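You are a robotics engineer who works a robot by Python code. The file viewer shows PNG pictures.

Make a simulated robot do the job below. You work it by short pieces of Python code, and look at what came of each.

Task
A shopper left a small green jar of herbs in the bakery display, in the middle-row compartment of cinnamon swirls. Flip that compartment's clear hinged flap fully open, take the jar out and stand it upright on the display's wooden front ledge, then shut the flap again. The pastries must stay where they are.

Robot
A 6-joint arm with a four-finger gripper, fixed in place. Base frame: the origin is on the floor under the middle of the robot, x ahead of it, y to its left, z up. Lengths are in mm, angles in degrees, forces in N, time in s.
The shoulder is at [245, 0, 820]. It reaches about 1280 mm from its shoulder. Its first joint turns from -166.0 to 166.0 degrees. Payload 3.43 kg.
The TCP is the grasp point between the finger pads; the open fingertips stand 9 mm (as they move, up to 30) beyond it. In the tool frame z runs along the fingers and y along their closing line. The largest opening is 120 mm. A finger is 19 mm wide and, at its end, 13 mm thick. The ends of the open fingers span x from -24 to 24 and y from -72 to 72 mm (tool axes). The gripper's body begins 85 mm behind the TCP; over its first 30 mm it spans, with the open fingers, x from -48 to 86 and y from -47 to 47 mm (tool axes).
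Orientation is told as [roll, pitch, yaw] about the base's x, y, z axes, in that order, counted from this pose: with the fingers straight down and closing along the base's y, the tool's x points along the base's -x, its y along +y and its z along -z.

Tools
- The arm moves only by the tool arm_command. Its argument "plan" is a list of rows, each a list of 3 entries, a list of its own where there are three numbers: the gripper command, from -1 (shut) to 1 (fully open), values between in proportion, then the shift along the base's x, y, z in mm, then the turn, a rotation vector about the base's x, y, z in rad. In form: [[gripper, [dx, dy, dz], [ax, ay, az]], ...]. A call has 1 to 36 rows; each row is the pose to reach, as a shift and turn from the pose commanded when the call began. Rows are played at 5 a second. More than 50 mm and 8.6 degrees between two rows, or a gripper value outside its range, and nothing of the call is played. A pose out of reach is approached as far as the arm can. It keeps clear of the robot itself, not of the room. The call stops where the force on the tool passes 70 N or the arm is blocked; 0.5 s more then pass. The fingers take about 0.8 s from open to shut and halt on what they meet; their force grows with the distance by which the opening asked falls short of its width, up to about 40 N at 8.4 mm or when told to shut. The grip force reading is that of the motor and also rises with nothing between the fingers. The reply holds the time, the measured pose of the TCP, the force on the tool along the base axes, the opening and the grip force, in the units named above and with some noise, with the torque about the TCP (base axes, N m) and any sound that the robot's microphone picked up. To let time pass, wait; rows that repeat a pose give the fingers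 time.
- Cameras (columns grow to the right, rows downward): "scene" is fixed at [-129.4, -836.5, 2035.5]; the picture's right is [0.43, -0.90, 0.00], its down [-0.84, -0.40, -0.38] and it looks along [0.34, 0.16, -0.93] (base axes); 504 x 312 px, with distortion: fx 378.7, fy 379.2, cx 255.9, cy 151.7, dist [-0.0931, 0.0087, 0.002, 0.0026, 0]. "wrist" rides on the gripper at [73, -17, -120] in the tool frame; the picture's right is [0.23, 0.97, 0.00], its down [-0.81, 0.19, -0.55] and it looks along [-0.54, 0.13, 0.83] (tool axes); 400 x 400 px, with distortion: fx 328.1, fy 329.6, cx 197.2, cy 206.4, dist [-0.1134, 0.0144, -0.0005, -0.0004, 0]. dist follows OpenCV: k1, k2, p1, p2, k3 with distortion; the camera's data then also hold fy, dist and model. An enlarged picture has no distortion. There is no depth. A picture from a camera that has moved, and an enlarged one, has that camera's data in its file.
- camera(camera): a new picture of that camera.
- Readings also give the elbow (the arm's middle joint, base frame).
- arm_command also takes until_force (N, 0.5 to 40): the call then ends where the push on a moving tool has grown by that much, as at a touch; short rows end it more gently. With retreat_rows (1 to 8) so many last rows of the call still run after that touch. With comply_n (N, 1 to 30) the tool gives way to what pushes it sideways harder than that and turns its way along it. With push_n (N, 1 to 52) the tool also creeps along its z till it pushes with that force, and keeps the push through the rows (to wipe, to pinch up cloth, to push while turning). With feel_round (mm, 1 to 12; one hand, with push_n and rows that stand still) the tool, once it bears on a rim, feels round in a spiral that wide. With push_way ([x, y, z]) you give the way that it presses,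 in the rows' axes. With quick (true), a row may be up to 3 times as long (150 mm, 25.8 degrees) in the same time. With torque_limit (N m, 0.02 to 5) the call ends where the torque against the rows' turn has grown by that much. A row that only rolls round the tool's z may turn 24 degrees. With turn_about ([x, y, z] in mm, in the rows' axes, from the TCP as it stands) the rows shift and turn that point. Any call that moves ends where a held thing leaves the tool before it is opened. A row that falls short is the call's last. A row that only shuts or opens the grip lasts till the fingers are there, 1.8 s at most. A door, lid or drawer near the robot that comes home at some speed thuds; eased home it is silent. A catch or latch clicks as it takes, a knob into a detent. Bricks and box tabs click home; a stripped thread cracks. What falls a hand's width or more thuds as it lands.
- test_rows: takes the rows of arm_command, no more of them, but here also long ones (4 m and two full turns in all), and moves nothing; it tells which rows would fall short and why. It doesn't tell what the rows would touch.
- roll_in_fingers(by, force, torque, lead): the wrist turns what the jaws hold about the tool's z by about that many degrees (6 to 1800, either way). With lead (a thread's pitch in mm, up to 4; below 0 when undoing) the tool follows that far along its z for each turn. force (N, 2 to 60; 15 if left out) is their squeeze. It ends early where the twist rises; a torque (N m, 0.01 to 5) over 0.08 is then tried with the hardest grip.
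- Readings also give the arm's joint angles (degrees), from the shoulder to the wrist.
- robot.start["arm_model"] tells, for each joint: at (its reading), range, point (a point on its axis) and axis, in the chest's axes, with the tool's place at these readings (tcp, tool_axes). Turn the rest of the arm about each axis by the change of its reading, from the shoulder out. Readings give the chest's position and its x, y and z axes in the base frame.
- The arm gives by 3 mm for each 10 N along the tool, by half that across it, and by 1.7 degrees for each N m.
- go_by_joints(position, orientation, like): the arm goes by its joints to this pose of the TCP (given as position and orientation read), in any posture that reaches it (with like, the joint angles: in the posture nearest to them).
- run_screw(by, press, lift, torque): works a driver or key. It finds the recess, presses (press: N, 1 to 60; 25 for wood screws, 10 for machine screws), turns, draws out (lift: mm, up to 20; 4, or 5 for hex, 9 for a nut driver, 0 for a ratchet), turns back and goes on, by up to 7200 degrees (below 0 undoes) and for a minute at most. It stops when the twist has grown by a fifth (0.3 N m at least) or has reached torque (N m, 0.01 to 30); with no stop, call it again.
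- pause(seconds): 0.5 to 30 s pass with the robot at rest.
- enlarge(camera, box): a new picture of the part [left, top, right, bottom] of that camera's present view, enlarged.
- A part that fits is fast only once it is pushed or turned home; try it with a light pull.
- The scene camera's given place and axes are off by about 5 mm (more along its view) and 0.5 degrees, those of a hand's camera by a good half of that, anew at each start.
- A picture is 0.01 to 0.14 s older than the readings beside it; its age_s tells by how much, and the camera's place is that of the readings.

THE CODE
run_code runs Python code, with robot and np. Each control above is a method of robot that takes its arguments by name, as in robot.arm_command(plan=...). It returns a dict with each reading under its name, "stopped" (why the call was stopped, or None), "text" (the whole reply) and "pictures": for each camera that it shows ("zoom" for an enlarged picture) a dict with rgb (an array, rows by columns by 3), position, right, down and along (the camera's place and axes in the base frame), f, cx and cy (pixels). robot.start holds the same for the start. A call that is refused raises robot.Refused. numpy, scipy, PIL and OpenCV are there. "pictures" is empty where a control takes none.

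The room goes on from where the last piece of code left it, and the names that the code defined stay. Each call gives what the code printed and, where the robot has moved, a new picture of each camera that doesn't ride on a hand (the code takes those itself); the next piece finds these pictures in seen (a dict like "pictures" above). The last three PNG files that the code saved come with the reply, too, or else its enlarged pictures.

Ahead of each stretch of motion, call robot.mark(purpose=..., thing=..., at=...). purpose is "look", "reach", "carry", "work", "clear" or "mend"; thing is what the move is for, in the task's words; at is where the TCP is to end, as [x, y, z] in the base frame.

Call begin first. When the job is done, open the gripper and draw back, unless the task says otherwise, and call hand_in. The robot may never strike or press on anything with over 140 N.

Request:
begin()

```text
The code runs in /workdir/runs/start0.
time: 0.0
position: [200.4, -397.0, 1439.0]
orientation: [-0.1, 0.1, 0.0]
ft_force: [0.3, -0.6, 0.5]
wrist_torque: [-0.02, -0.02, 0.02]
width: 119.6
gripper_force: 0.0
joint angles: [99.5, 7.1, 0.0, 33.0, 0.7, 90.0, -99.5]
elbow: [232.8, -59.4, 1315.4]
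chest position: [255.3, -0.6, 816.5]
chest axes: [[0.9999, -0.0002, -0.0132], [0.0002, 1.0, 0.0], [0.0132, 0.0, 0.9999]]
at 0 s; pictures: scene
```

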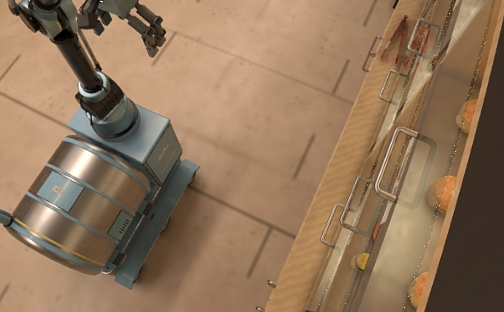

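```python
print(robot.start.keys())
print(robot.start['arm_model'])
print(robot.start['pictures'].keys())
from PIL import Image
import cv2
def save(p,name,scale=1):
    im=Image.fromarray(np.asarray(p['rgb']).astype(np.uint8))
    if scale!=1: im=im.resize((int(im.width*scale),int(im.height*scale)),Image.LANCZOS)
    im.save(name)
r=robot.camera(camera='wrist'); w0=r['pictures']['wrist']; print({k:v for k,v in w0.items() if k!='rgb'})
save(w0,'w0.png',2)
r=robot.camera(camera='scene'); s0=r['pictures']['scene']; print({k:v for k,v in s0.items() if k!='rgb'})
save(s0,'s0.png',3)
r=robot.enlarge(camera='scene',box=[290,150,452,312]); z=r['pictures']['zoom']; print({k:v for k,v in z.items() if k!='rgb'}, z['rgb'].shape)
save(z,'z0.png')
```

```text
dict_keys(['stopped', 'text', 'time', 'position', 'orientation', 'ft_force', 'wrist_torque', 'width', 'gripper_force', 'joint angles', 'elbow', 'chest position', 'chest axes', 'pictures', 'arm_model'])
{'at': [99.54, 7.09, 0.0, 33.02, 0.7, 90.01, -99.52], 'range': [[-164.0, 164.0], [-52.0, 84.0], [0.0, 0.0], [28.0, 167.0], [-164.0, 164.0], [-115.0, 115.0], [-172.0, 172.0]], 'point': [[-8.7, 0.0, -156.6], [-10.8, 0.0, 3.4], [-15.9, -18.2, 151.7], [-27.5, -60.6, 497.6], [-72.3, -298.0, 867.5], [-88.9, -396.6, 867.3], [-87.2, -396.7, 802.3]], 'axis': [[0.0132, 0.0, -0.9999], [0.0, 0.0, 0.0], [0.0, 0.0, 0.0], [0.0, 0.0, 0.0], [-0.1656, -0.9862, -0.0022], [0.9859, -0.1656, 0.0252], [0.0253, -0.0018, -0.9997]], 'slides': [False, False, False, False, False, False, False], 'tcp': [-82.7, -397.1, 624.4], 'tool_axes': [[-0.9997, 0.0002, -0.0253], [0.0002, 1.0, -0.0018], [0.0253, -0.0018, -0.9997]]}
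dict_keys(['scene', 'wrist'])
{'position': array([ 126.3, -412.8, 1558.3]), 'right': array([-0.2276,  0.9737, -0.0017]), 'down': array([0.8129, 0.191 , 0.5503]), 'along': array([ 0.5361,  0.1238, -0.835 ]), 'f': 328.1, 'cx': 197.2, 'cy': 206.4, 'fy': 329.6, 'dist': array([-0.1134,  0.0144, -0.0005, -0.0004,  0.    ]), 'model': 'radial', 'age_s': 0.132}
{'position': array([-129.4, -836.5, 2035.5]), 'right': array([ 0.4297, -0.903 ,  0.    ]), 'down': array([-0.8359, -0.3977, -0.3783]), 'along': array([ 0.3416,  0.1625, -0.9257]), 'f': 378.7, 'cx': 255.9, 'cy': 151.7, 'fy': 379.2, 'dist': array([-0.0931,  0.0087,  0.002 ,  0.0026,  0.    ]), 'model': 'radial', 'age_s': 0.121}
{'position': array([-129.4, -836.5, 2035.5]), 'right': array([ 0.4297, -0.903 ,  0.    ]), 'down': array([-0.8359, -0.3977, -0.3783]), 'along': array([ 0.3416,  0.1625, -0.9257]), 'f': 704.7, 'cx': 31.0, 'cy': 3.5, 'age_s': 0.121} (313, 504, 3)
at 0 s; pictures: w0.png, s0.png, z0.png
```

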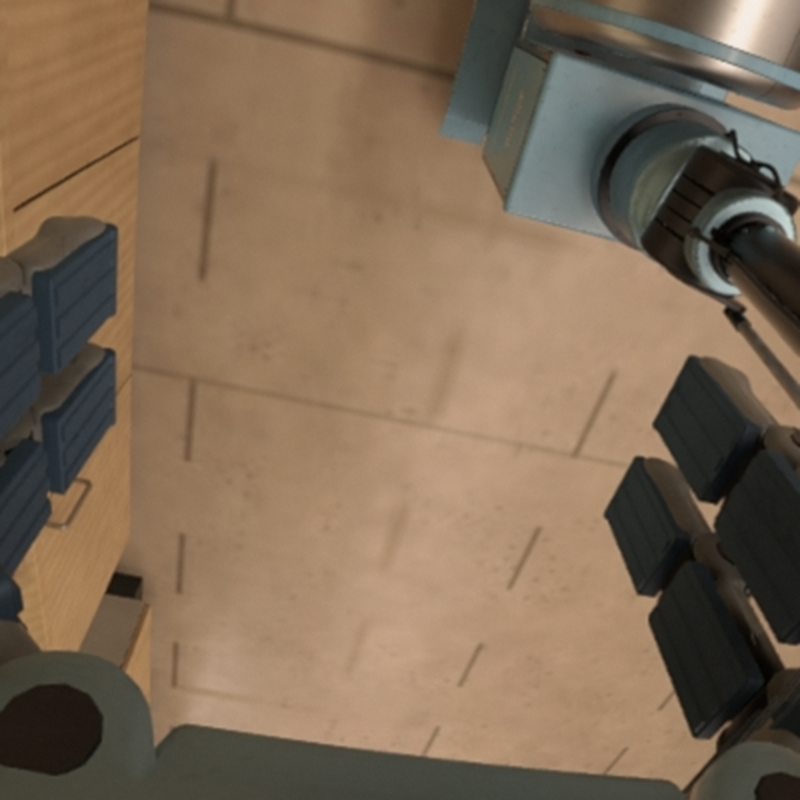

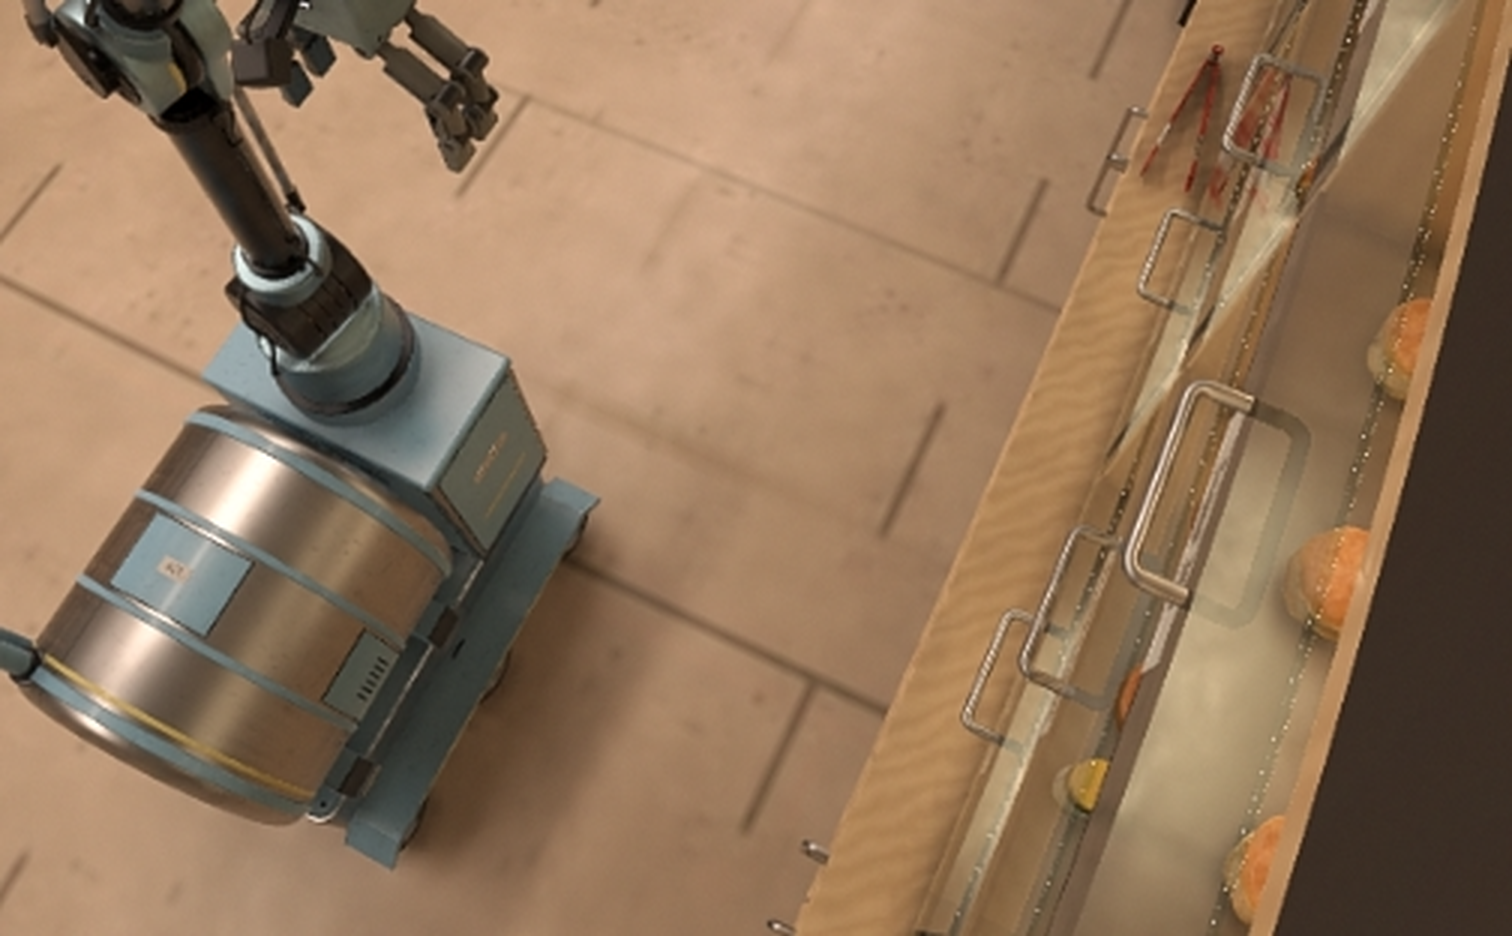

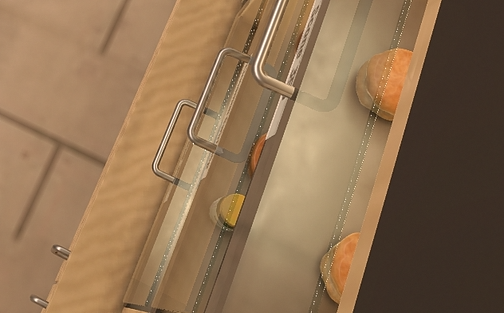

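```python
def ray(p,u,v):
    if 'dist' in p and p.get('dist') is not None:
        K=np.array([[p['f'],0,p['cx']],[0,p.get('fy',p['f']),p['cy']],[0,0,1.]])
        x,y=cv2.undistortPoints(np.array([[[u,v]]],float),K,np.array(p['dist'],float))[0,0]
    else:
        x=(u-p['cx'])/p['f']; y=(v-p['cy'])/p.get('fy',p['f'])
    d=x*np.array(p['right'])+y*np.array(p['down'])+np.array(p['along'])
    return np.array(p['position'],float), d/np.linalg.norm(d)
def hit(p,u,v,axis,val):
    o,d=ray(p,u,v); t=(val-o[axis])/d[axis]; return o+t*d
def proj(p,P):
    P=np.atleast_2d(np.array(P,float))-np.array(p['position'])
    c=np.stack([P@p['right'],P@p['down'],P@p['along']],1)
    x=c[:,0]/c[:,2];y=c[:,1]/c[:,2]
    if 'dist' in p and p.get('dist') is not None:
        k1,k2,p1,p2,k3=p['dist']; r2=x*x+y*y; s=1+k1*r2+k2*r2*r2
        x,y=x*s+2*p1*x*y+p2*(r2+2*x*x), y*s+p1*(r2+2*y*y)+2*p2*x*y
    return np.stack([p['f']*x+p['cx'],p.get('fy',p['f'])*y+p['cy']],1)
def tri(obs):
    A=np.zeros((3,3));b=np.zeros(3);rs=[]
    for p,u,v in obs:
        o,d=ray(p,u,v);M=np.eye(3)-np.outer(d,d);A+=M;b+=M@o;rs.append((o,M))
    X=np.linalg.solve(A,b)
    return X,[float(np.linalg.norm(M@(X-o))) for o,M in rs]
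def zoom(cam,box,name,scale=2):
    z=robot.enlarge(camera=cam,box=box)['pictures']['zoom']; save(z,name,scale); return z
za=zoom('scene',[300,190,426,268],'za.png',2.5)
zb=zoom('scene',[290,234,416,312],'zb.png',2.5)
zc=zoom('scene',[330,0,504,108],'zc.png',2.5)
for z in (za,zb,zc): print(z['f'],z['cx'],z['cy'],z['rgb'].shape)
```

```text
1469.3 -171.2 -148.5 (313, 504, 3)
1438.6 -125.8 -313.3 (313, 504, 3)
1010.6 -197.0 429.5 (313, 504, 3)
at 0 s; pictures: za.png, zb.png, zc.png
```

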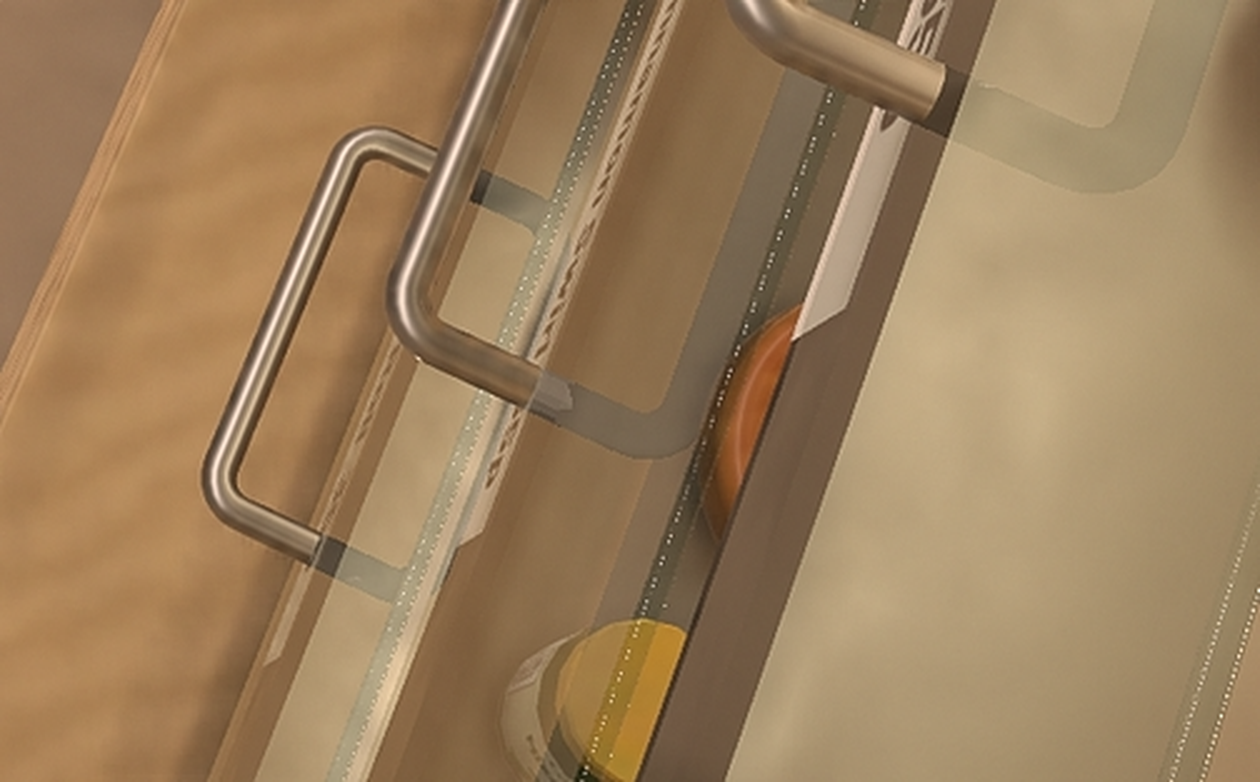

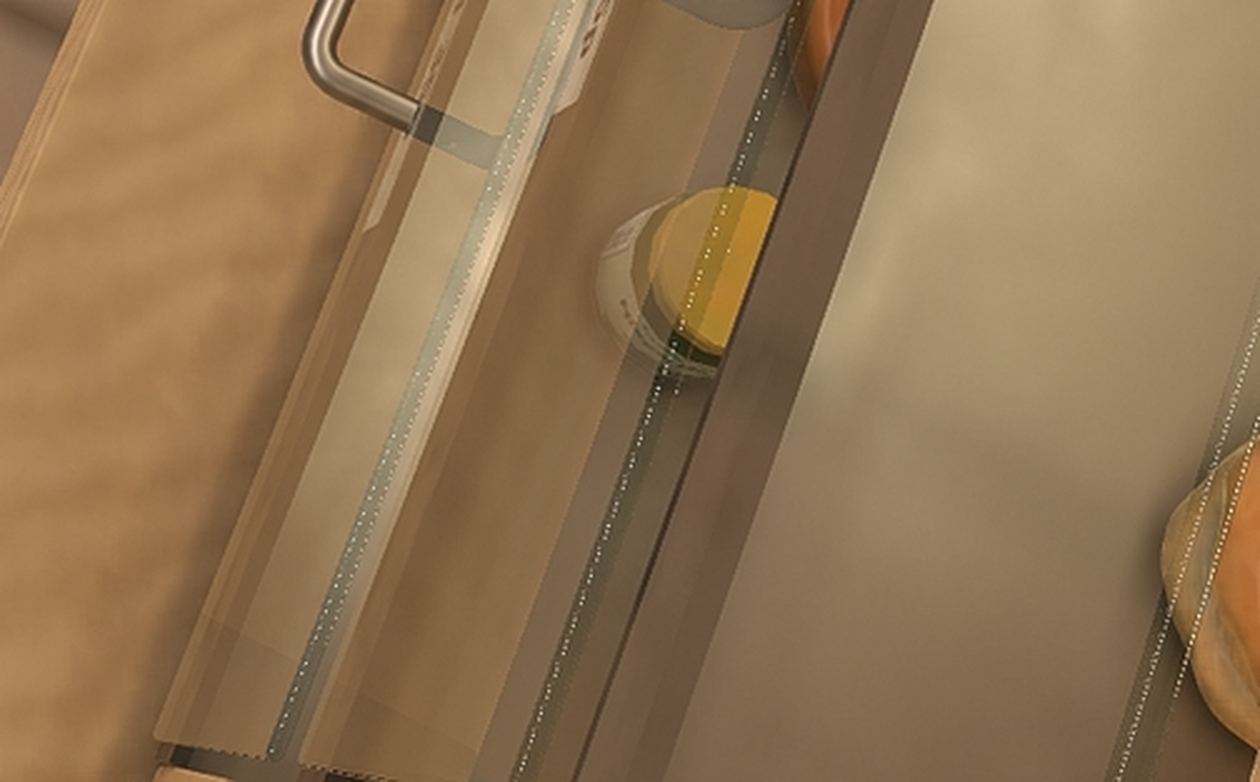

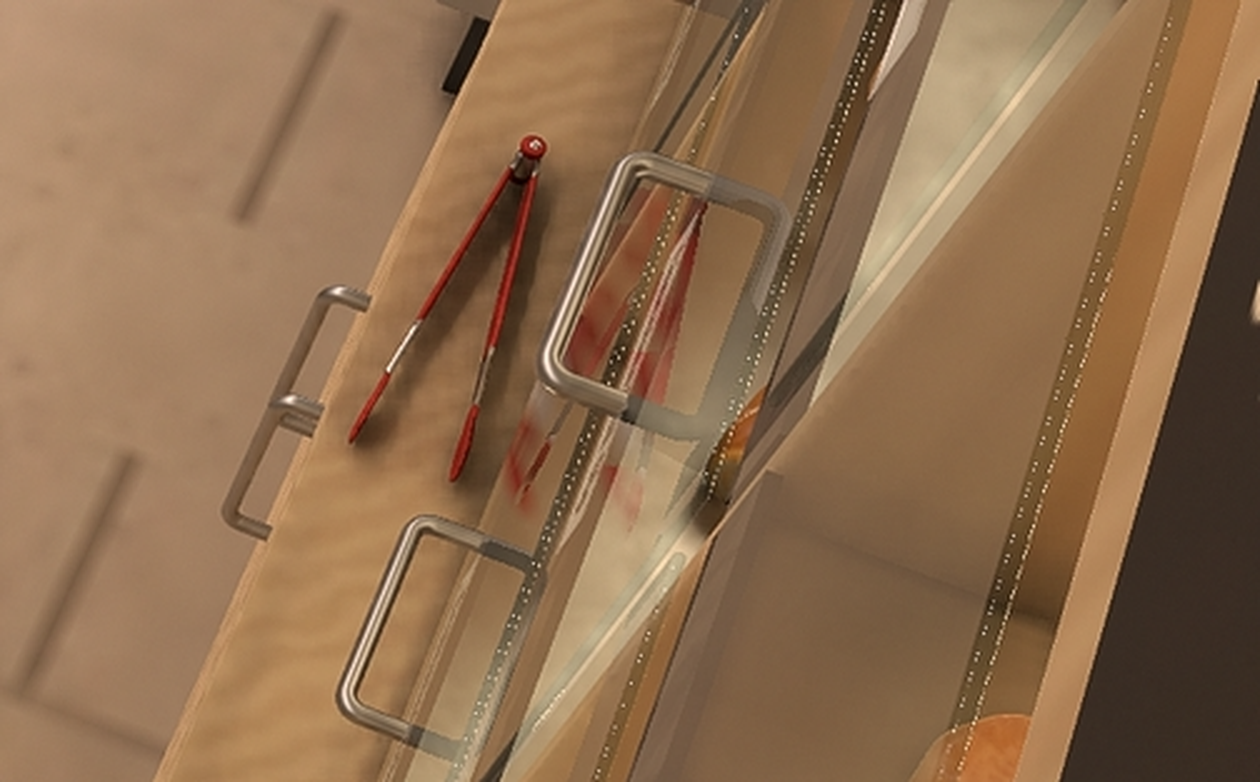

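```python
np.set_printoptions(precision=1,suppress=True)
pts={'low_a':(1010/3,612/3),'low_b':(964/3,722/3),'mid_a':(1078/3,528/3),'mid_b':(1022/3,672/3),'top_a':(1194/3,382/3),'top_b':(1126/3,572/3),'jar':(1092/3,783/3),'ledge1':(1190/3,20/3),'ledge2':(800/3,915/3),
'low2a':(1172/3,210/3),'low2b':(1140/3,290/3),'mid2a':(1258/3,55/3),'mid2b':(1225/3,145/3)}
for k,(u,v) in pts.items():
    print(k,[hit(s0,u,v,2,z)[:2] for z in (800,900,1000,1100,1200,1300,1400,1500)])
for u,v in [(75,0),(70,100),(65,270)]:
    print(hit(w0,u,v,2,0))
print(hit(s0,880/3,712/3,2,0))
```

```text
low_a [array([ 272.2, -944.9]), array([ 239.7, -936.1]), array([ 207.2, -927.4]), array([ 174.7, -918.6]), array([ 142.2, -909.8]), array([ 109.7, -901. ]), array([  77.2, -892.3]), array([  44.6, -883.5])]
low_b [array([ 137.2, -943.7]), array([ 115.7, -935. ]), array([  94.1, -926.4]), array([  72.5, -917.7]), array([  50.9, -909. ]), array([  29.3, -900.3]), array([   7.7, -891.7]), array([ -13.8, -883. ])]
mid_a [array([ 398.3, -980.7]), array([ 355.6, -969.1]), array([ 312.9, -957.4]), array([ 270.2, -945.7]), array([ 227.5, -934. ]), array([ 184.8, -922.4]), array([ 142.1, -910.7]), array([  99.3, -899. ])]
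mid_b [array([ 214.8, -981.2]), array([ 186.9, -969.5]), array([ 159.1, -957.8]), array([ 131.2, -946. ]), array([ 103.3, -934.3]), array([  75.5, -922.6]), array([  47.6, -910.9]), array([  19.8, -899.2])]
top_a [array([  637.4, -1047.8]), array([  575.4, -1030.7]), array([  513.3, -1013.6]), array([ 451.2, -996.5]), array([ 389.2, -979.4]), array([ 327.1, -962.3]), array([ 265. , -945.2]), array([ 203. , -928.1])]
top_b [array([  372.2, -1048.4]), array([  331.6, -1031.3]), array([  291. , -1014.1]), array([ 250.4, -997. ]), array([ 209.8, -979.8]), array([ 169.2, -962.7]), array([ 128.6, -945.5]), array([  88. , -928.4])]
jar [array([  135.2, -1091.9]), array([  113.8, -1071.2]), array([   92.4, -1050.6]), array([   71. , -1029.9]), array([   49.5, -1009.2]), array([  28.1, -988.5]), array([   6.7, -967.9]), array([ -14.7, -947.2])]
ledge1 [array([1197.7, -876.5]), array([1090.3, -873.2]), array([ 982.9, -870. ]), array([ 875.4, -866.8]), array([ 768. , -863.5]), array([ 660.6, -860.3]), array([ 553.2, -857.1]), array([ 445.8, -853.8])]
ledge2 [array([-116.3, -866.2]), array([-117.3, -863.8]), array([-118.4, -861.4]), array([-119.5, -859. ]), array([-120.5, -856.6]), array([-121.6, -854.2]), array([-122.7, -851.8]), array([-123.7, -849.4])]
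low2a [array([ 867.3, -948.3]), array([ 786.6, -939.2]), array([ 706. , -930.2]), array([ 625.3, -921.1]), array([ 544.6, -912.1]), array([ 463.9, -903.1]), array([ 383.3, -894. ]), array([ 302.6, -885. ])]
low2b [array([ 732.1, -947.1]), array([ 662.4, -938.2]), array([ 592.6, -929.2]), array([ 522.9, -920.3]), array([ 453.2, -911.3]), array([ 383.4, -902.4]), array([ 313.7, -893.4]), array([ 244. , -884.4])]
mid2a [array([1179.7, -983.3]), array([1073.7, -971.4]), array([ 967.8, -959.5]), array([ 861.8, -947.6]), array([ 755.9, -935.8]), array([ 649.9, -923.9]), array([ 544., -912.]), array([ 438. , -900.1])]
mid2b [array([1002.4, -983.2]), array([ 910.8, -971.3]), array([ 819.2, -959.4]), array([ 727.6, -947.5]), array([ 636. , -935.7]), array([ 544.4, -923.8]), array([ 452.8, -911.9]), array([ 361.2, -900.1])]
[ 235.1 -918.7    0. ]
[ 673.  -915.7    0. ]
[1824.2 -928.1    0. ]
[ 262.5 -871.     0. ]
at 0 s; pictures: none, as the robot has not moved
```

```python
from scipy.spatial.transform import Rotation as Rot, Slerp
R0=Rot.from_matrix(np.diag([-1.,1,-1]))
def ori(e): return Rot.from_euler('xyz',e,degrees=True)
cmd={'p':np.array(robot.start['position'],float),'R':ori([0,0,0]),'g':1.0}
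def g_of(w): return float(np.clip(w/60.-1,-1,1))
def show(r):
    print({k:r.get(k) for k in ('stopped','time','position','orientation','ft_force','wrist_torque','width','gripper_force','joint angles')})
def seg(p0,Ra,g0,p1,Rb,g1,step=40,astep=7,ease=True,nmin=1):
    d=np.linalg.norm(p1-p0); a=np.degrees((Rb*Ra.inv()).magnitude())
    n=max(nmin,int(np.ceil(max(d/step,a/astep))))
    if ease and n>=3:
        w=np.ones(n+1); w[0]=w[-1]=0.5; s=np.cumsum(w)/w.sum()
    else: s=np.arange(1,n+1)/n
    sl=Slerp([0,1],Rot.concatenate([Ra,Rb]))
    return [(p0+(p1-p0)*t, sl(min(t,1.0)), g0+(g1-g0)*t) for t in s]
def path(wps,**kw):
    out=[];p,R,g=cmd['p'],cmd['R'],cmd['g']
    for (p1,e1,g1) in wps:
        p1=np.array(p1,float);R1=ori(e1) if not isinstance(e1,Rot) else e1
        out+=seg(p,R,g,p1,R1,g1,**kw);p,R,g=p1,R1,g1
    return out
def rows(ps): return [[float(np.clip(g,-1,1)),[float(x) for x in p-cmd['p']],[float(x) for x in (R*cmd['R'].inv()).as_rotvec()]] for p,R,g in ps]
def test(ps): print(robot.test_rows(plan=rows(ps))['text'])
def run(ps,**kw):
    r=robot.arm_command(plan=rows(ps),**kw)
    if r['stopped'] or 'comply_n' in kw or 'push_n' in kw:
        cmd['p']=np.array(r['position'],float);cmd['R']=ori(r['orientation']);cmd['g']=ps[-1][2]
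        print(r['text'])
    else:
        cmd['p'],cmd['R'],cmd['g']=ps[-1]; show(r)
    return r
ps=path([([130,-570,1390],[-70,0,-18],g_of(80))])
print(len(ps)); t=robot.test_rows(plan=rows(ps)); print(t['text'])
```

```text
12
every row is in reach
at 0 s; pictures: scene
```

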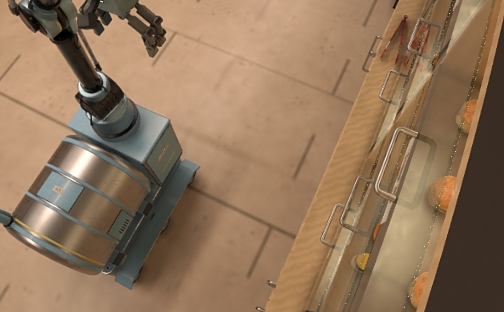

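```python
ps=path([([130,-570,1390],[-70,0,-18],1.0)])
robot.mark(purpose='reach',thing='handle of the clear flap of the cinnamon swirl compartment',at=[130,-570,1390])
r=run(ps)
w1=robot.camera(camera='wrist')['pictures']['wrist']; save(w1,'w1.png',2.5); print({k:v for k,v in w1.items() if k!='rgb'})
```

```text
{'stopped': None, 'time': 3.4, 'position': [127.6, -571.1, 1391.1], 'orientation': [-70.2, -0.1, -18.1], 'ft_force': [0.2, -0.5, 0.5], 'wrist_torque': [-0.01, 0.04, 0.05], 'width': 119.6, 'gripper_force': 0.0, 'joint angles': [100.5, -16.8, 0.0, 66.0, -19.5, 21.3, -68.3]}
{'position': array([  89.7, -446.6, 1448.4]), 'right': array([-0.1,  0.4, -0.9]), 'down': array([1. , 0.3, 0. ]), 'along': array([ 0.3, -0.9, -0.4]), 'f': 328.1, 'cx': 197.2, 'cy': 206.4, 'fy': 329.6, 'dist': array([-0.1,  0. , -0. , -0. ,  0. ]), 'model': 'radial', 'age_s': 0.11}
at 3 s; pictures: scene, w1.png
```

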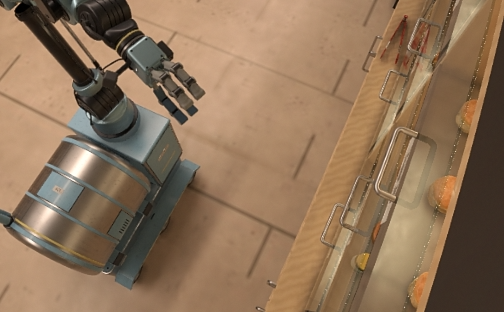

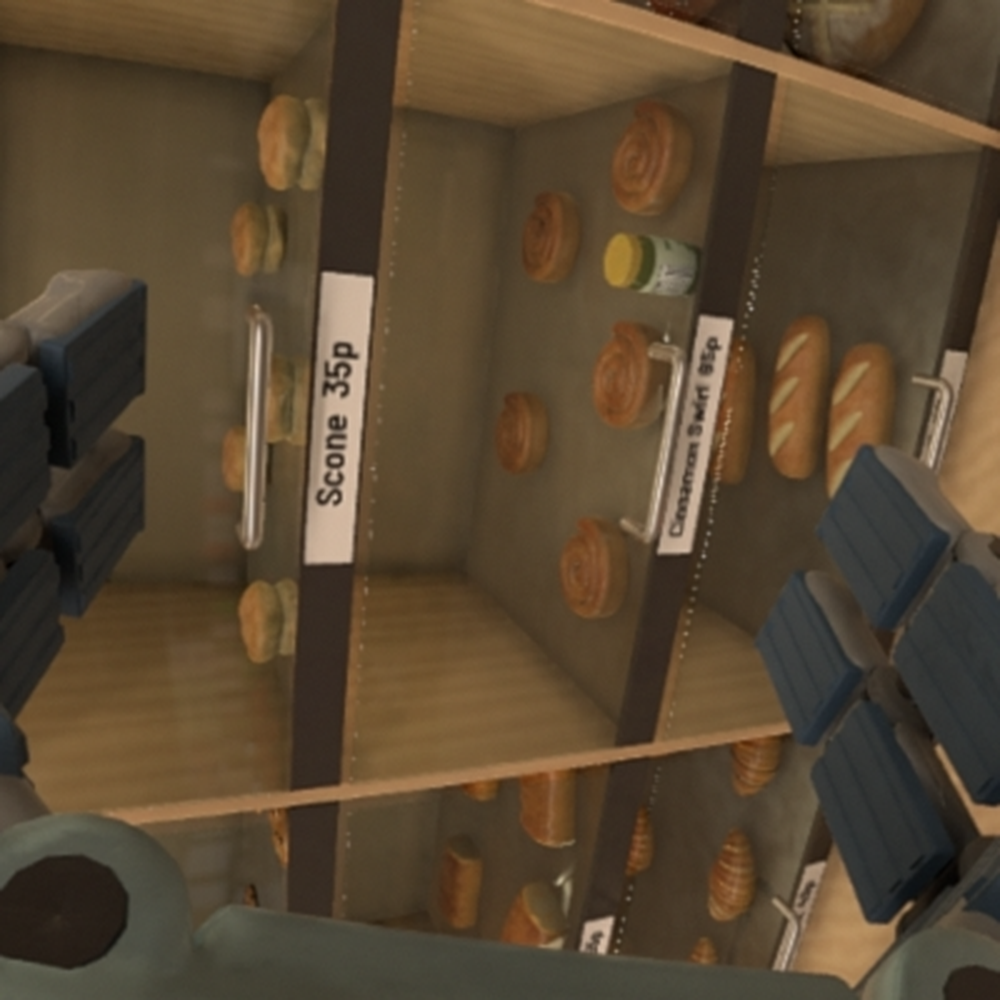

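```python
np.set_printoptions(precision=3,suppress=True)
z1=zoom('wrist',[210,120,320,230],'z1.png',2.5)
z2=zoom('wrist',[220,60,310,150],'z2.png',2.5)
z3=zoom('wrist',[110,0,320,210],'z3.png',2.5)
for z in (z1,z2,z3): print(z['f'],z['cx'],z['cy'],z['rgb'].shape,z['position'])
```

```text
1160.6 -45.3 313.4 (400, 400, 3) [  89.7 -446.6 1448.4]
1383.3 -95.3 637.5 (400, 400, 3) [  89.7 -446.6 1448.4]
587.7 164.9 392.9 (400, 400, 3) [  89.7 -446.6 1448.4]
at 3 s; pictures: z1.png, z2.png, z3.png
```

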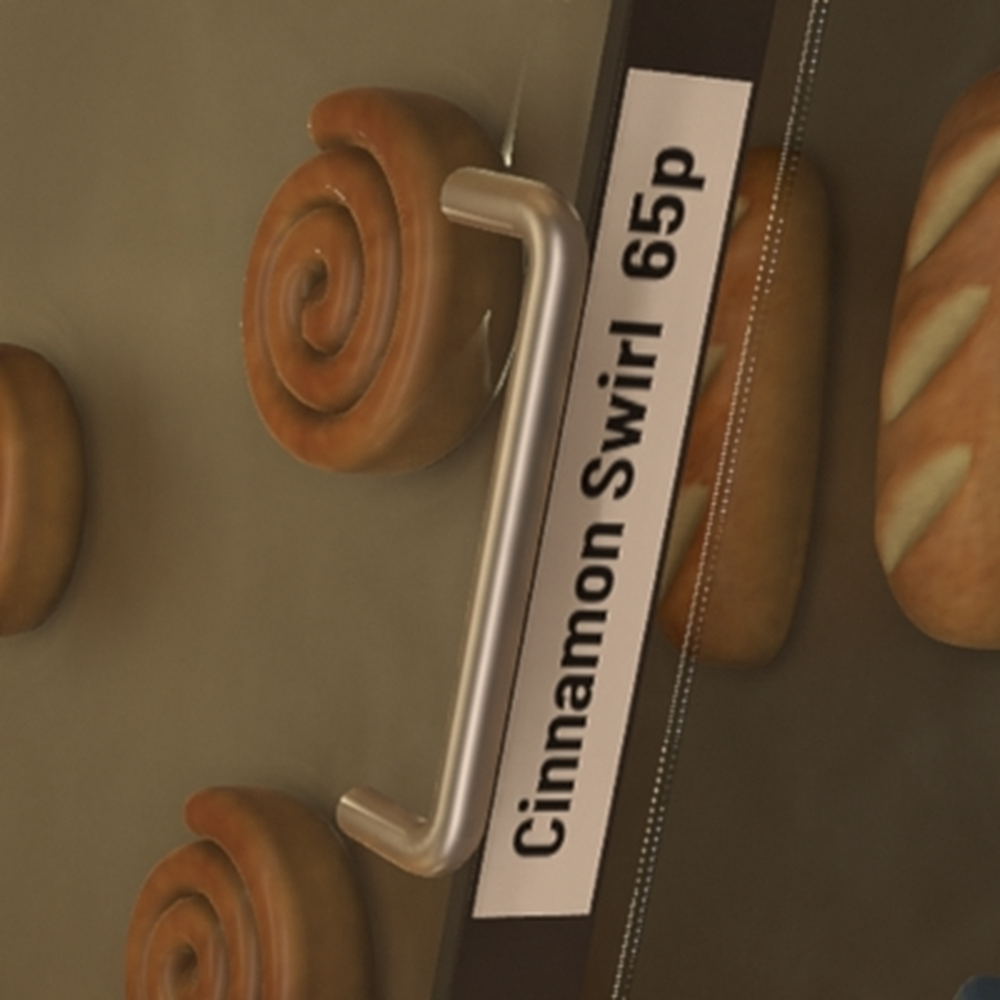

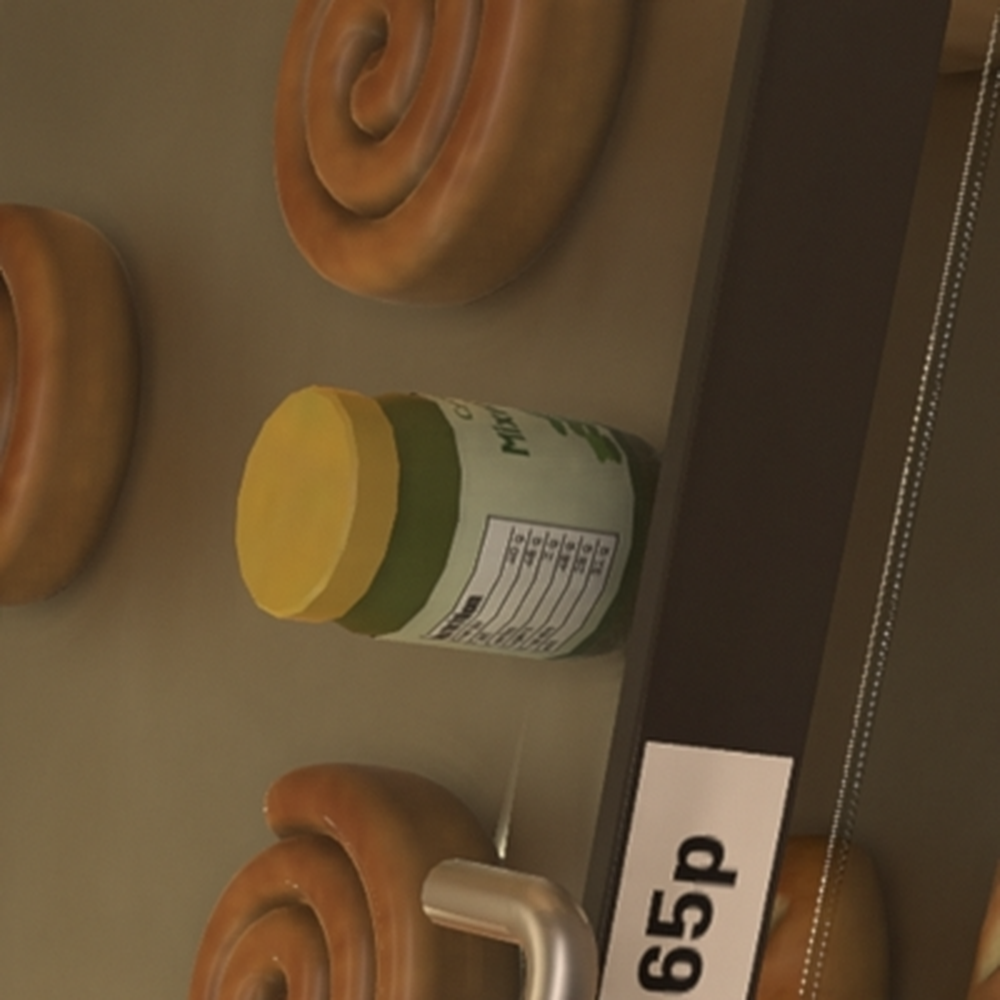

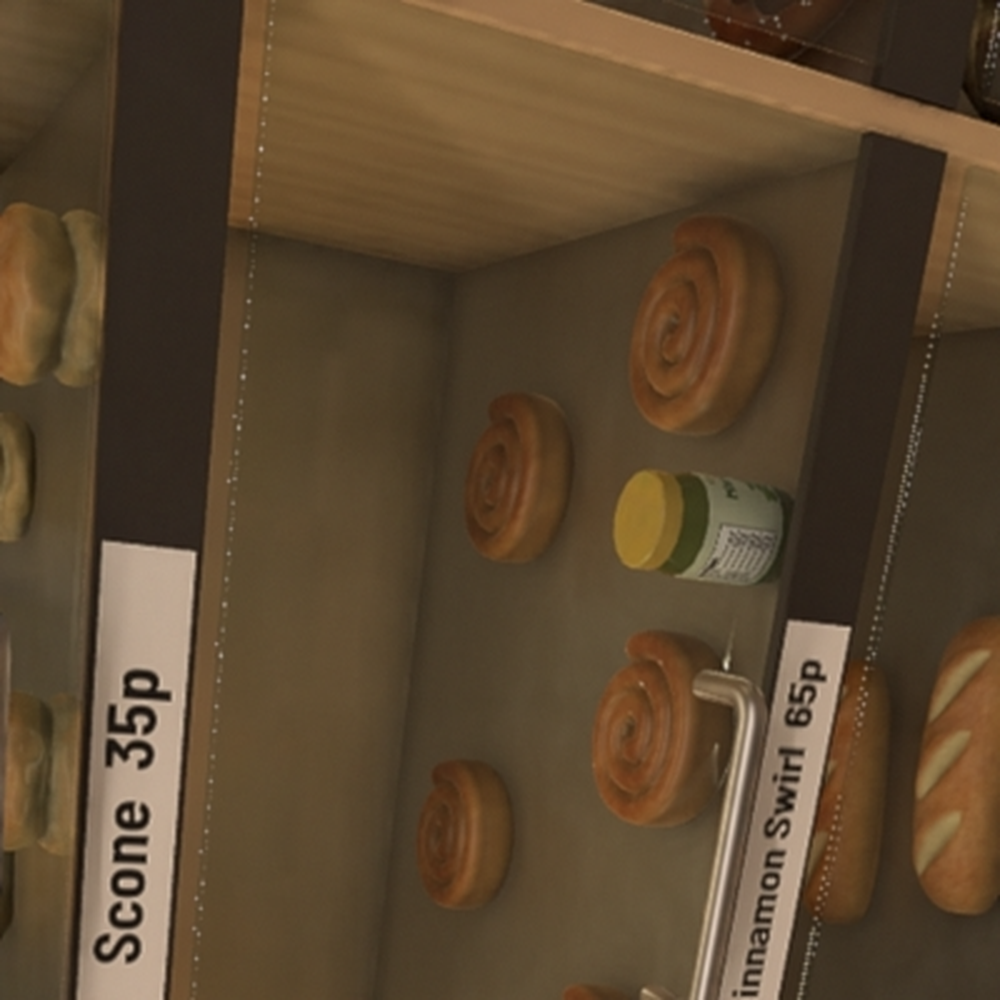

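```python
np.set_printoptions(precision=1,suppress=True)
def o(p,u,v,s=2.5): return (p,(u+.5)/s-.5,(v+.5)/s-.5)
print('corner b',tri([o(z1,552,215),o(za,415,325)]))
print('foot b',tri([o(z1,455,192),o(za,545,394)]))
print('corner a',tri([o(z1,447,850),o(s0,1080,530,3)]))
print('lid',tri([o(z2,297,500),o(zb,738,268)]))
print('mid label -x top',tri([o(z1,630,69),o(za,482,528)]),'bot',tri([o(z1,753,83),o(za,456,548)]))
print('top label -x top',tri([o(z3,103,541),o(za,848,305)]),'bot',tri([o(z3,196,551),o(za,793,342)]))
print('top handle b',tri([o(w1,260,315),o(s0,1130,570,3)]),tri([o(w1,251,540),o(s0,1196,387,3)]))
print('low handle b',tri([o(w1,945,388),o(za,220,497)]))
# lines along x: intersect in the y-z plane
def yz(a,b):
    o1,d1=ray(*a);o2,d2=ray(*b)
    t=np.linalg.solve(np.array([d1[1:],-d2[1:]]).T,(o2-o1)[1:]); return (o1+t[0]*d1),(o2+t[1]*d2)[0]
print('bar',yz(o(z1,510,520),o(za,465,130)))
print('mid flap top edge',yz(o(z3,218,655),o(za,755,300)),yz(o(z3,238,430),o(zb,610,540)))
print('low flap top edge',yz(o(z1,735,420),o(za,480,400)))
print('top lip bottom',yz(o(z3,205,460),o(zb,700,430)),'top lip top',yz(o(z3,105,460),o(zb,790,400)))
z4=zoom('wrist',[90,100,180,190],'z4.png',2.5)
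z5=zoom('wrist',[100,270,200,370],'z5.png',2.5)
z6=zoom('wrist',[280,0,400,220],'z6.png',2.5)
```

```text
corner b (array([ 134.3, -950.1, 1083.5]), [5.143342491635981, 5.143342491635927])
foot b (array([ 133.2, -986.9, 1082.5]), [4.186057400699162, 4.18605740069913])
corner a (array([ 271.9, -948.9, 1082.3]), [4.948657910232922, 4.948657910232952])
lid (array([   68.3, -1032.7,  1096.8]), [4.363809445952773, 4.363809445952866])
mid label -x top (array([ 104. , -990.3, 1040.2]), [4.545804702419532, 4.545804702419399]) bot (array([ 104.1, -991. , 1005.4]), [4.58978097336125, 4.58978097336124])
top label -x top (array([ 102.3, -992.9, 1338.8]), [4.006214127382751, 4.00621412738278]) bot (array([ 102.1, -992.9, 1304.8]), [3.943533117593508, 3.9435331175935135])
top handle b (array([ 131.1, -949. , 1384.3]), [5.96067099939678, 5.96067099939678]) (array([ 268.4, -949.9, 1383.9]), [3.644128433469139, 3.6441284334690645])
low handle b (array([ 136.6, -946.8,  787.3]), [4.419326003194769, 4.419326003194672])
bar (array([ 192.5, -944.8, 1082.4]), np.float64(194.4705740188742))
mid flap top edge (array([ 134.4, -986.1, 1294.2]), np.float64(114.50787052410917)) (array([  55.4, -986.9, 1292.9]), np.float64(-28.56056505944474))
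low flap top edge (array([ 175.5, -985.6,  994.5]), np.float64(152.73863886368113))
top lip bottom (array([  66.6, -993.9, 1302.2]), np.float64(-3.450933549918858)) top lip top (array([  71. , -999.8, 1336.9]), np.float64(2.7578352888837117))
at 3 s; pictures: z4.png, z5.png, z6.png
```

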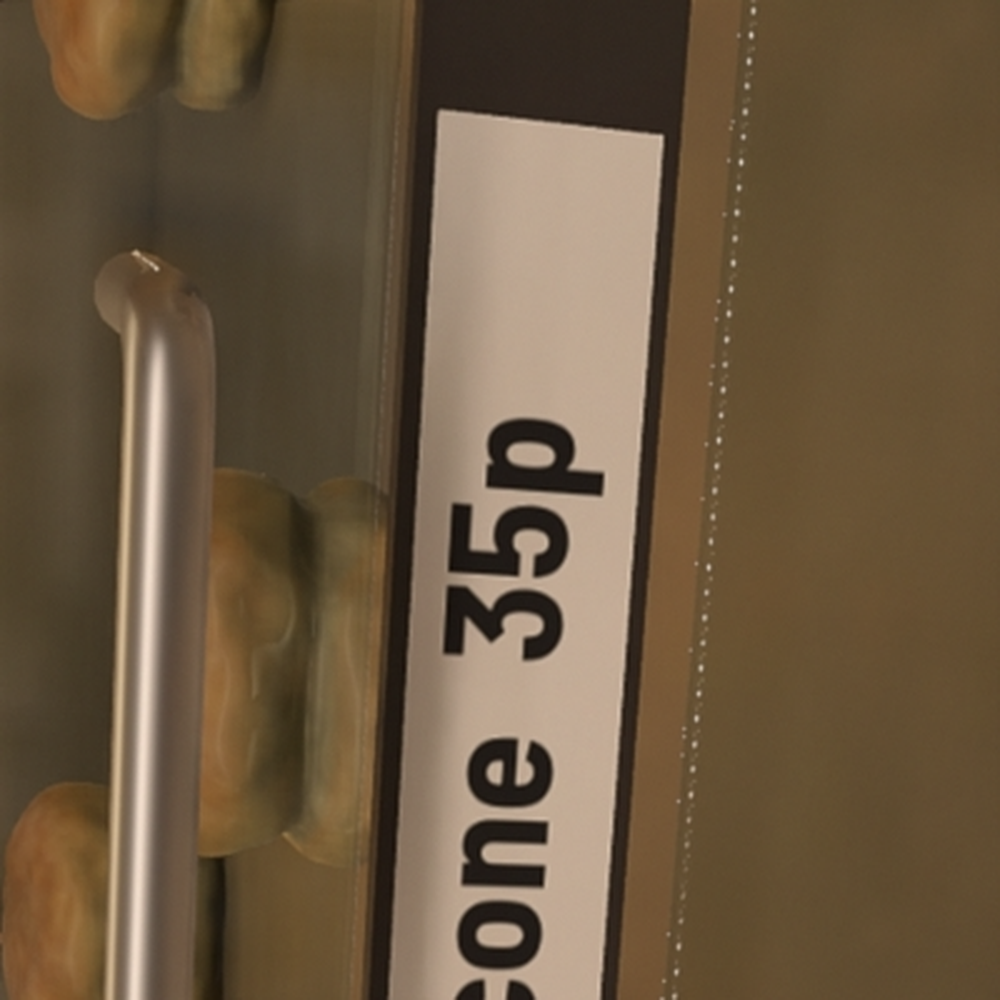

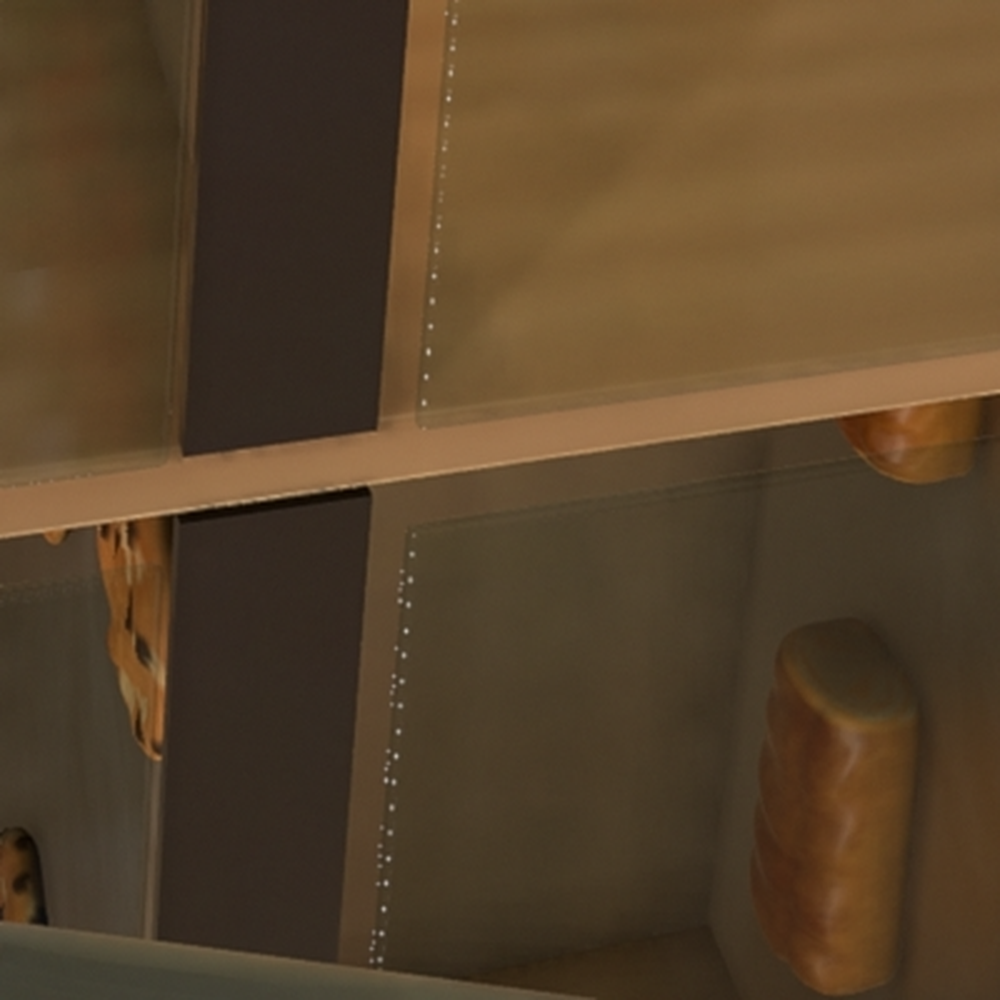

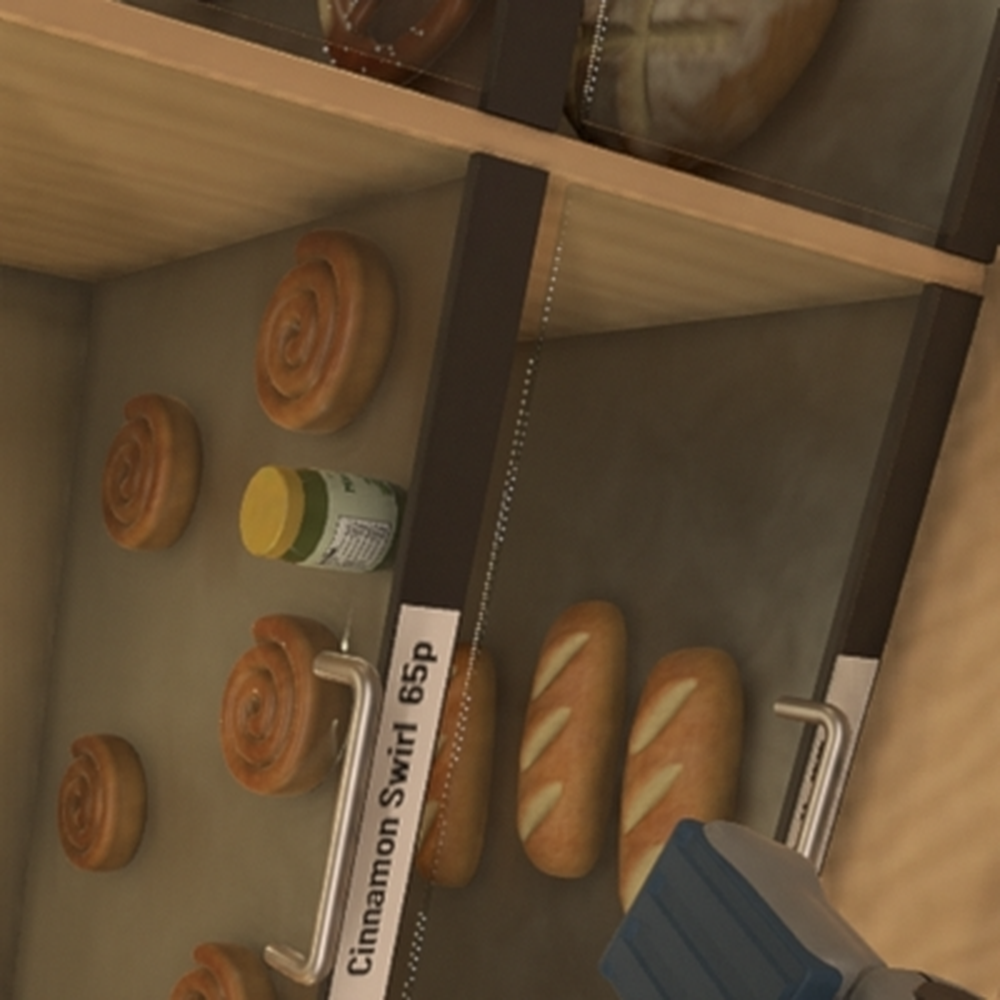

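```python
def toolcam(p,r):
    Rt=(ori(r['orientation'])*R0).as_matrix(); q=dict(p)
    q['position']=Rt.T@(np.array(p['position'])-np.array(r['position']))
    for k in ('right','down','along'): q[k]=Rt.T@np.array(p[k])
    return q
r1=r; wt=toolcam(w1,r1); print(wt['position'])
for u,v in [(146,283),(145,375),(72,463),(52,346),(143,437),(144,523),(80,612)]: print('L',hit(*o(wt,u,v),1,-60))
for u,v in [(862,447),(818,530),(885,628),(948,543),(793,574),(757,642),(810,743)]: print('R',hit(*o(wt,u,v),1,60))
print('divider -x',hit(*o(z6,485,153),1,-992),hit(*o(z6,548,172),1,-992),hit(*o(z6,943,287),1,-991),hit(*o(z6,982,295),1,-991))
print('divider +x',hit(*o(z5,185,456),1,-993),hit(*o(z5,377,430),1,-993),hit(*o(z5,424,428),1,-986))
print('top flap bottom',hit(*o(z4,385,480),1,-985))
print('ledge edge',hit(*o(zb,85,5),2,700),hit(*o(zb,0,205),2,700),hit(*o(za,170,5),2,700),hit(*o(zc,400,220),2,700))
print('jar bottom',hit(*o(z2,660,460),1,-1012),hit(*o(z2,590,655),1,-1033),hit(*o(z2,320,386),1,-1033),hit(*o(z2,290,620),1,-1033),hit(*o(z2,440,398),1,-1033),hit(*o(z2,400,642),1,-1033))
print('swirls',hit(*o(z2,370,80),2,1052),hit(*o(z1,322,295),2,1052))
H=np.array([202,-987,1292.]);B=np.array([202,-945,1082.])
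def arc(phi,al,off=14,dr=0):
    v=Rot.from_euler('x',phi,degrees=True).apply(B-H); v=v*(1+dr/np.linalg.norm(v))
    return H+v+off*np.array([0,np.cos(np.radians(al)),np.sin(np.radians(al))]), ori([al-90,0,0])
for phi,al in [(0,15),(60,30),(90,45),(100,50),(105,45),(110,45),(110,40),(120,35),(120,30),(130,25),(140,20)]:
    p,R=arc(phi,al); print(phi,al,p,end=' '); test([(p,R,1.0)])
```

```text
[  74.6  -17.9 -119.7]
L [ 27.  -60.   -0.8]
L [ 11.6 -60.   -0.5]
L [ 11.3 -60.  -28.1]
L [ 29.6 -60.  -32. ]
L [  0.5 -60.   -1.2]
L [-17.3 -60.   -0.7]
L [-14.5 -60.  -28.6]
R [24.5 60.   3. ]
R [ 6.6 60.   3. ]
R [  8.6  60.  -26.6]
R [ 26.2  60.  -28.2]
R [-4.2 60.   3.5]
R [-21.7  60.    3.2]
R [-18.   60.  -26.6]
divider -x [ -92.2 -992.  1036.9] [ -91.8 -992.  1001.3] [ -90.2 -991.   733.4] [ -91.5 -991.   702.3]
divider +x [ 489.4 -993.  1341.6] [ 489.8 -993.  1302.1] [ 485.9 -986.  1294.1]
top flap bottom [ 152.4 -985.  1344.1]
ledge edge [ 143.7 -869.2  700. ] [  64.6 -869.5  700. ] [ 322.1 -871.1  700. ] [1169.7 -872.9  700. ]
jar bottom [   49.1 -1012.   1030.8] [   85.3 -1033.   1023.6] [   43.7 -1033.   1093.8] [   85.6 -1033.   1092.7] [   42.6 -1033.   1067.5] [   87.2 -1033.   1067.7]
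swirls [  -20.6 -1100.8  1052. ] [  164.4 -1080.1  1052. ]
0 15 [ 202.  -931.5 1085.6] every row is in reach
60 30 [ 202.  -772.  1230.4] every row is in reach
90 45 [ 202.  -767.1 1343.9] every row is in reach
100 50 [ 202.  -778.5 1380.6] every row is in reach
105 45 [ 202.  -785.1 1396.8] every row is in reach
110 45 [ 202.  -794.1 1413.2] every row is in reach
110 40 [ 202.  -793.3 1412.3] every row is in reach
120 35 [ 202.  -814.7 1441.4] every row is in reach
120 30 [ 202.  -814.  1440.4] every row is in reach
130 25 [ 202.  -840.4 1465.1] every row is in reach
140 20 [ 202.  -871.  1484.7] every row is in reach
at 3 s; pictures: scene
```

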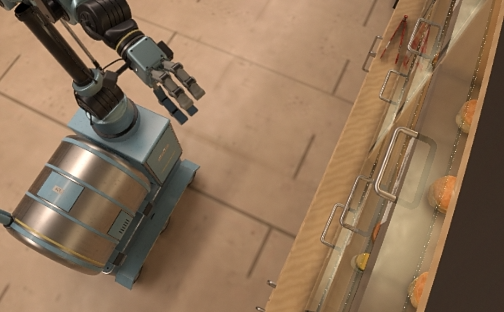

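```python
p,R=arc(0,20,off=75)
ps=path([(p,R,g_of(50))]); test(ps)
robot.mark(purpose='reach',thing='handle of the clear flap',at=[float(x) for x in p])
r2=run(ps)
w2=robot.camera(camera='wrist')['pictures']['wrist']; save(w2,'w2.png',2.5)
print(proj(w2,[[131,-945,1082],[202,-945,1082],[272,-945,1082]]))
z7=zoom('wrist',[110,100,290,330],'z7.png',2.5)
zd=zoom('scene',[260,140,420,240],'zd.png',2.5)
```

```text
every row is in reach
{'stopped': None, 'time': 6.3, 'position': [196.9, -876.5, 1109.3], 'orientation': [-70.3, 0.0, -0.2], 'ft_force': [-0.2, -1.2, -1.0], 'wrist_torque': [0.02, 0.06, -0.04], 'width': 49.7, 'gripper_force': 0.1, 'joint angles': [95.5, 14.2, 0.0, 104.3, 15.2, 20.4, -105.4]}
[[228.9  27.1]
 [198.4 146.4]
 [176.8 231.9]]
at 6 s; pictures: scene, w2.png, z7.png, zd.png
```

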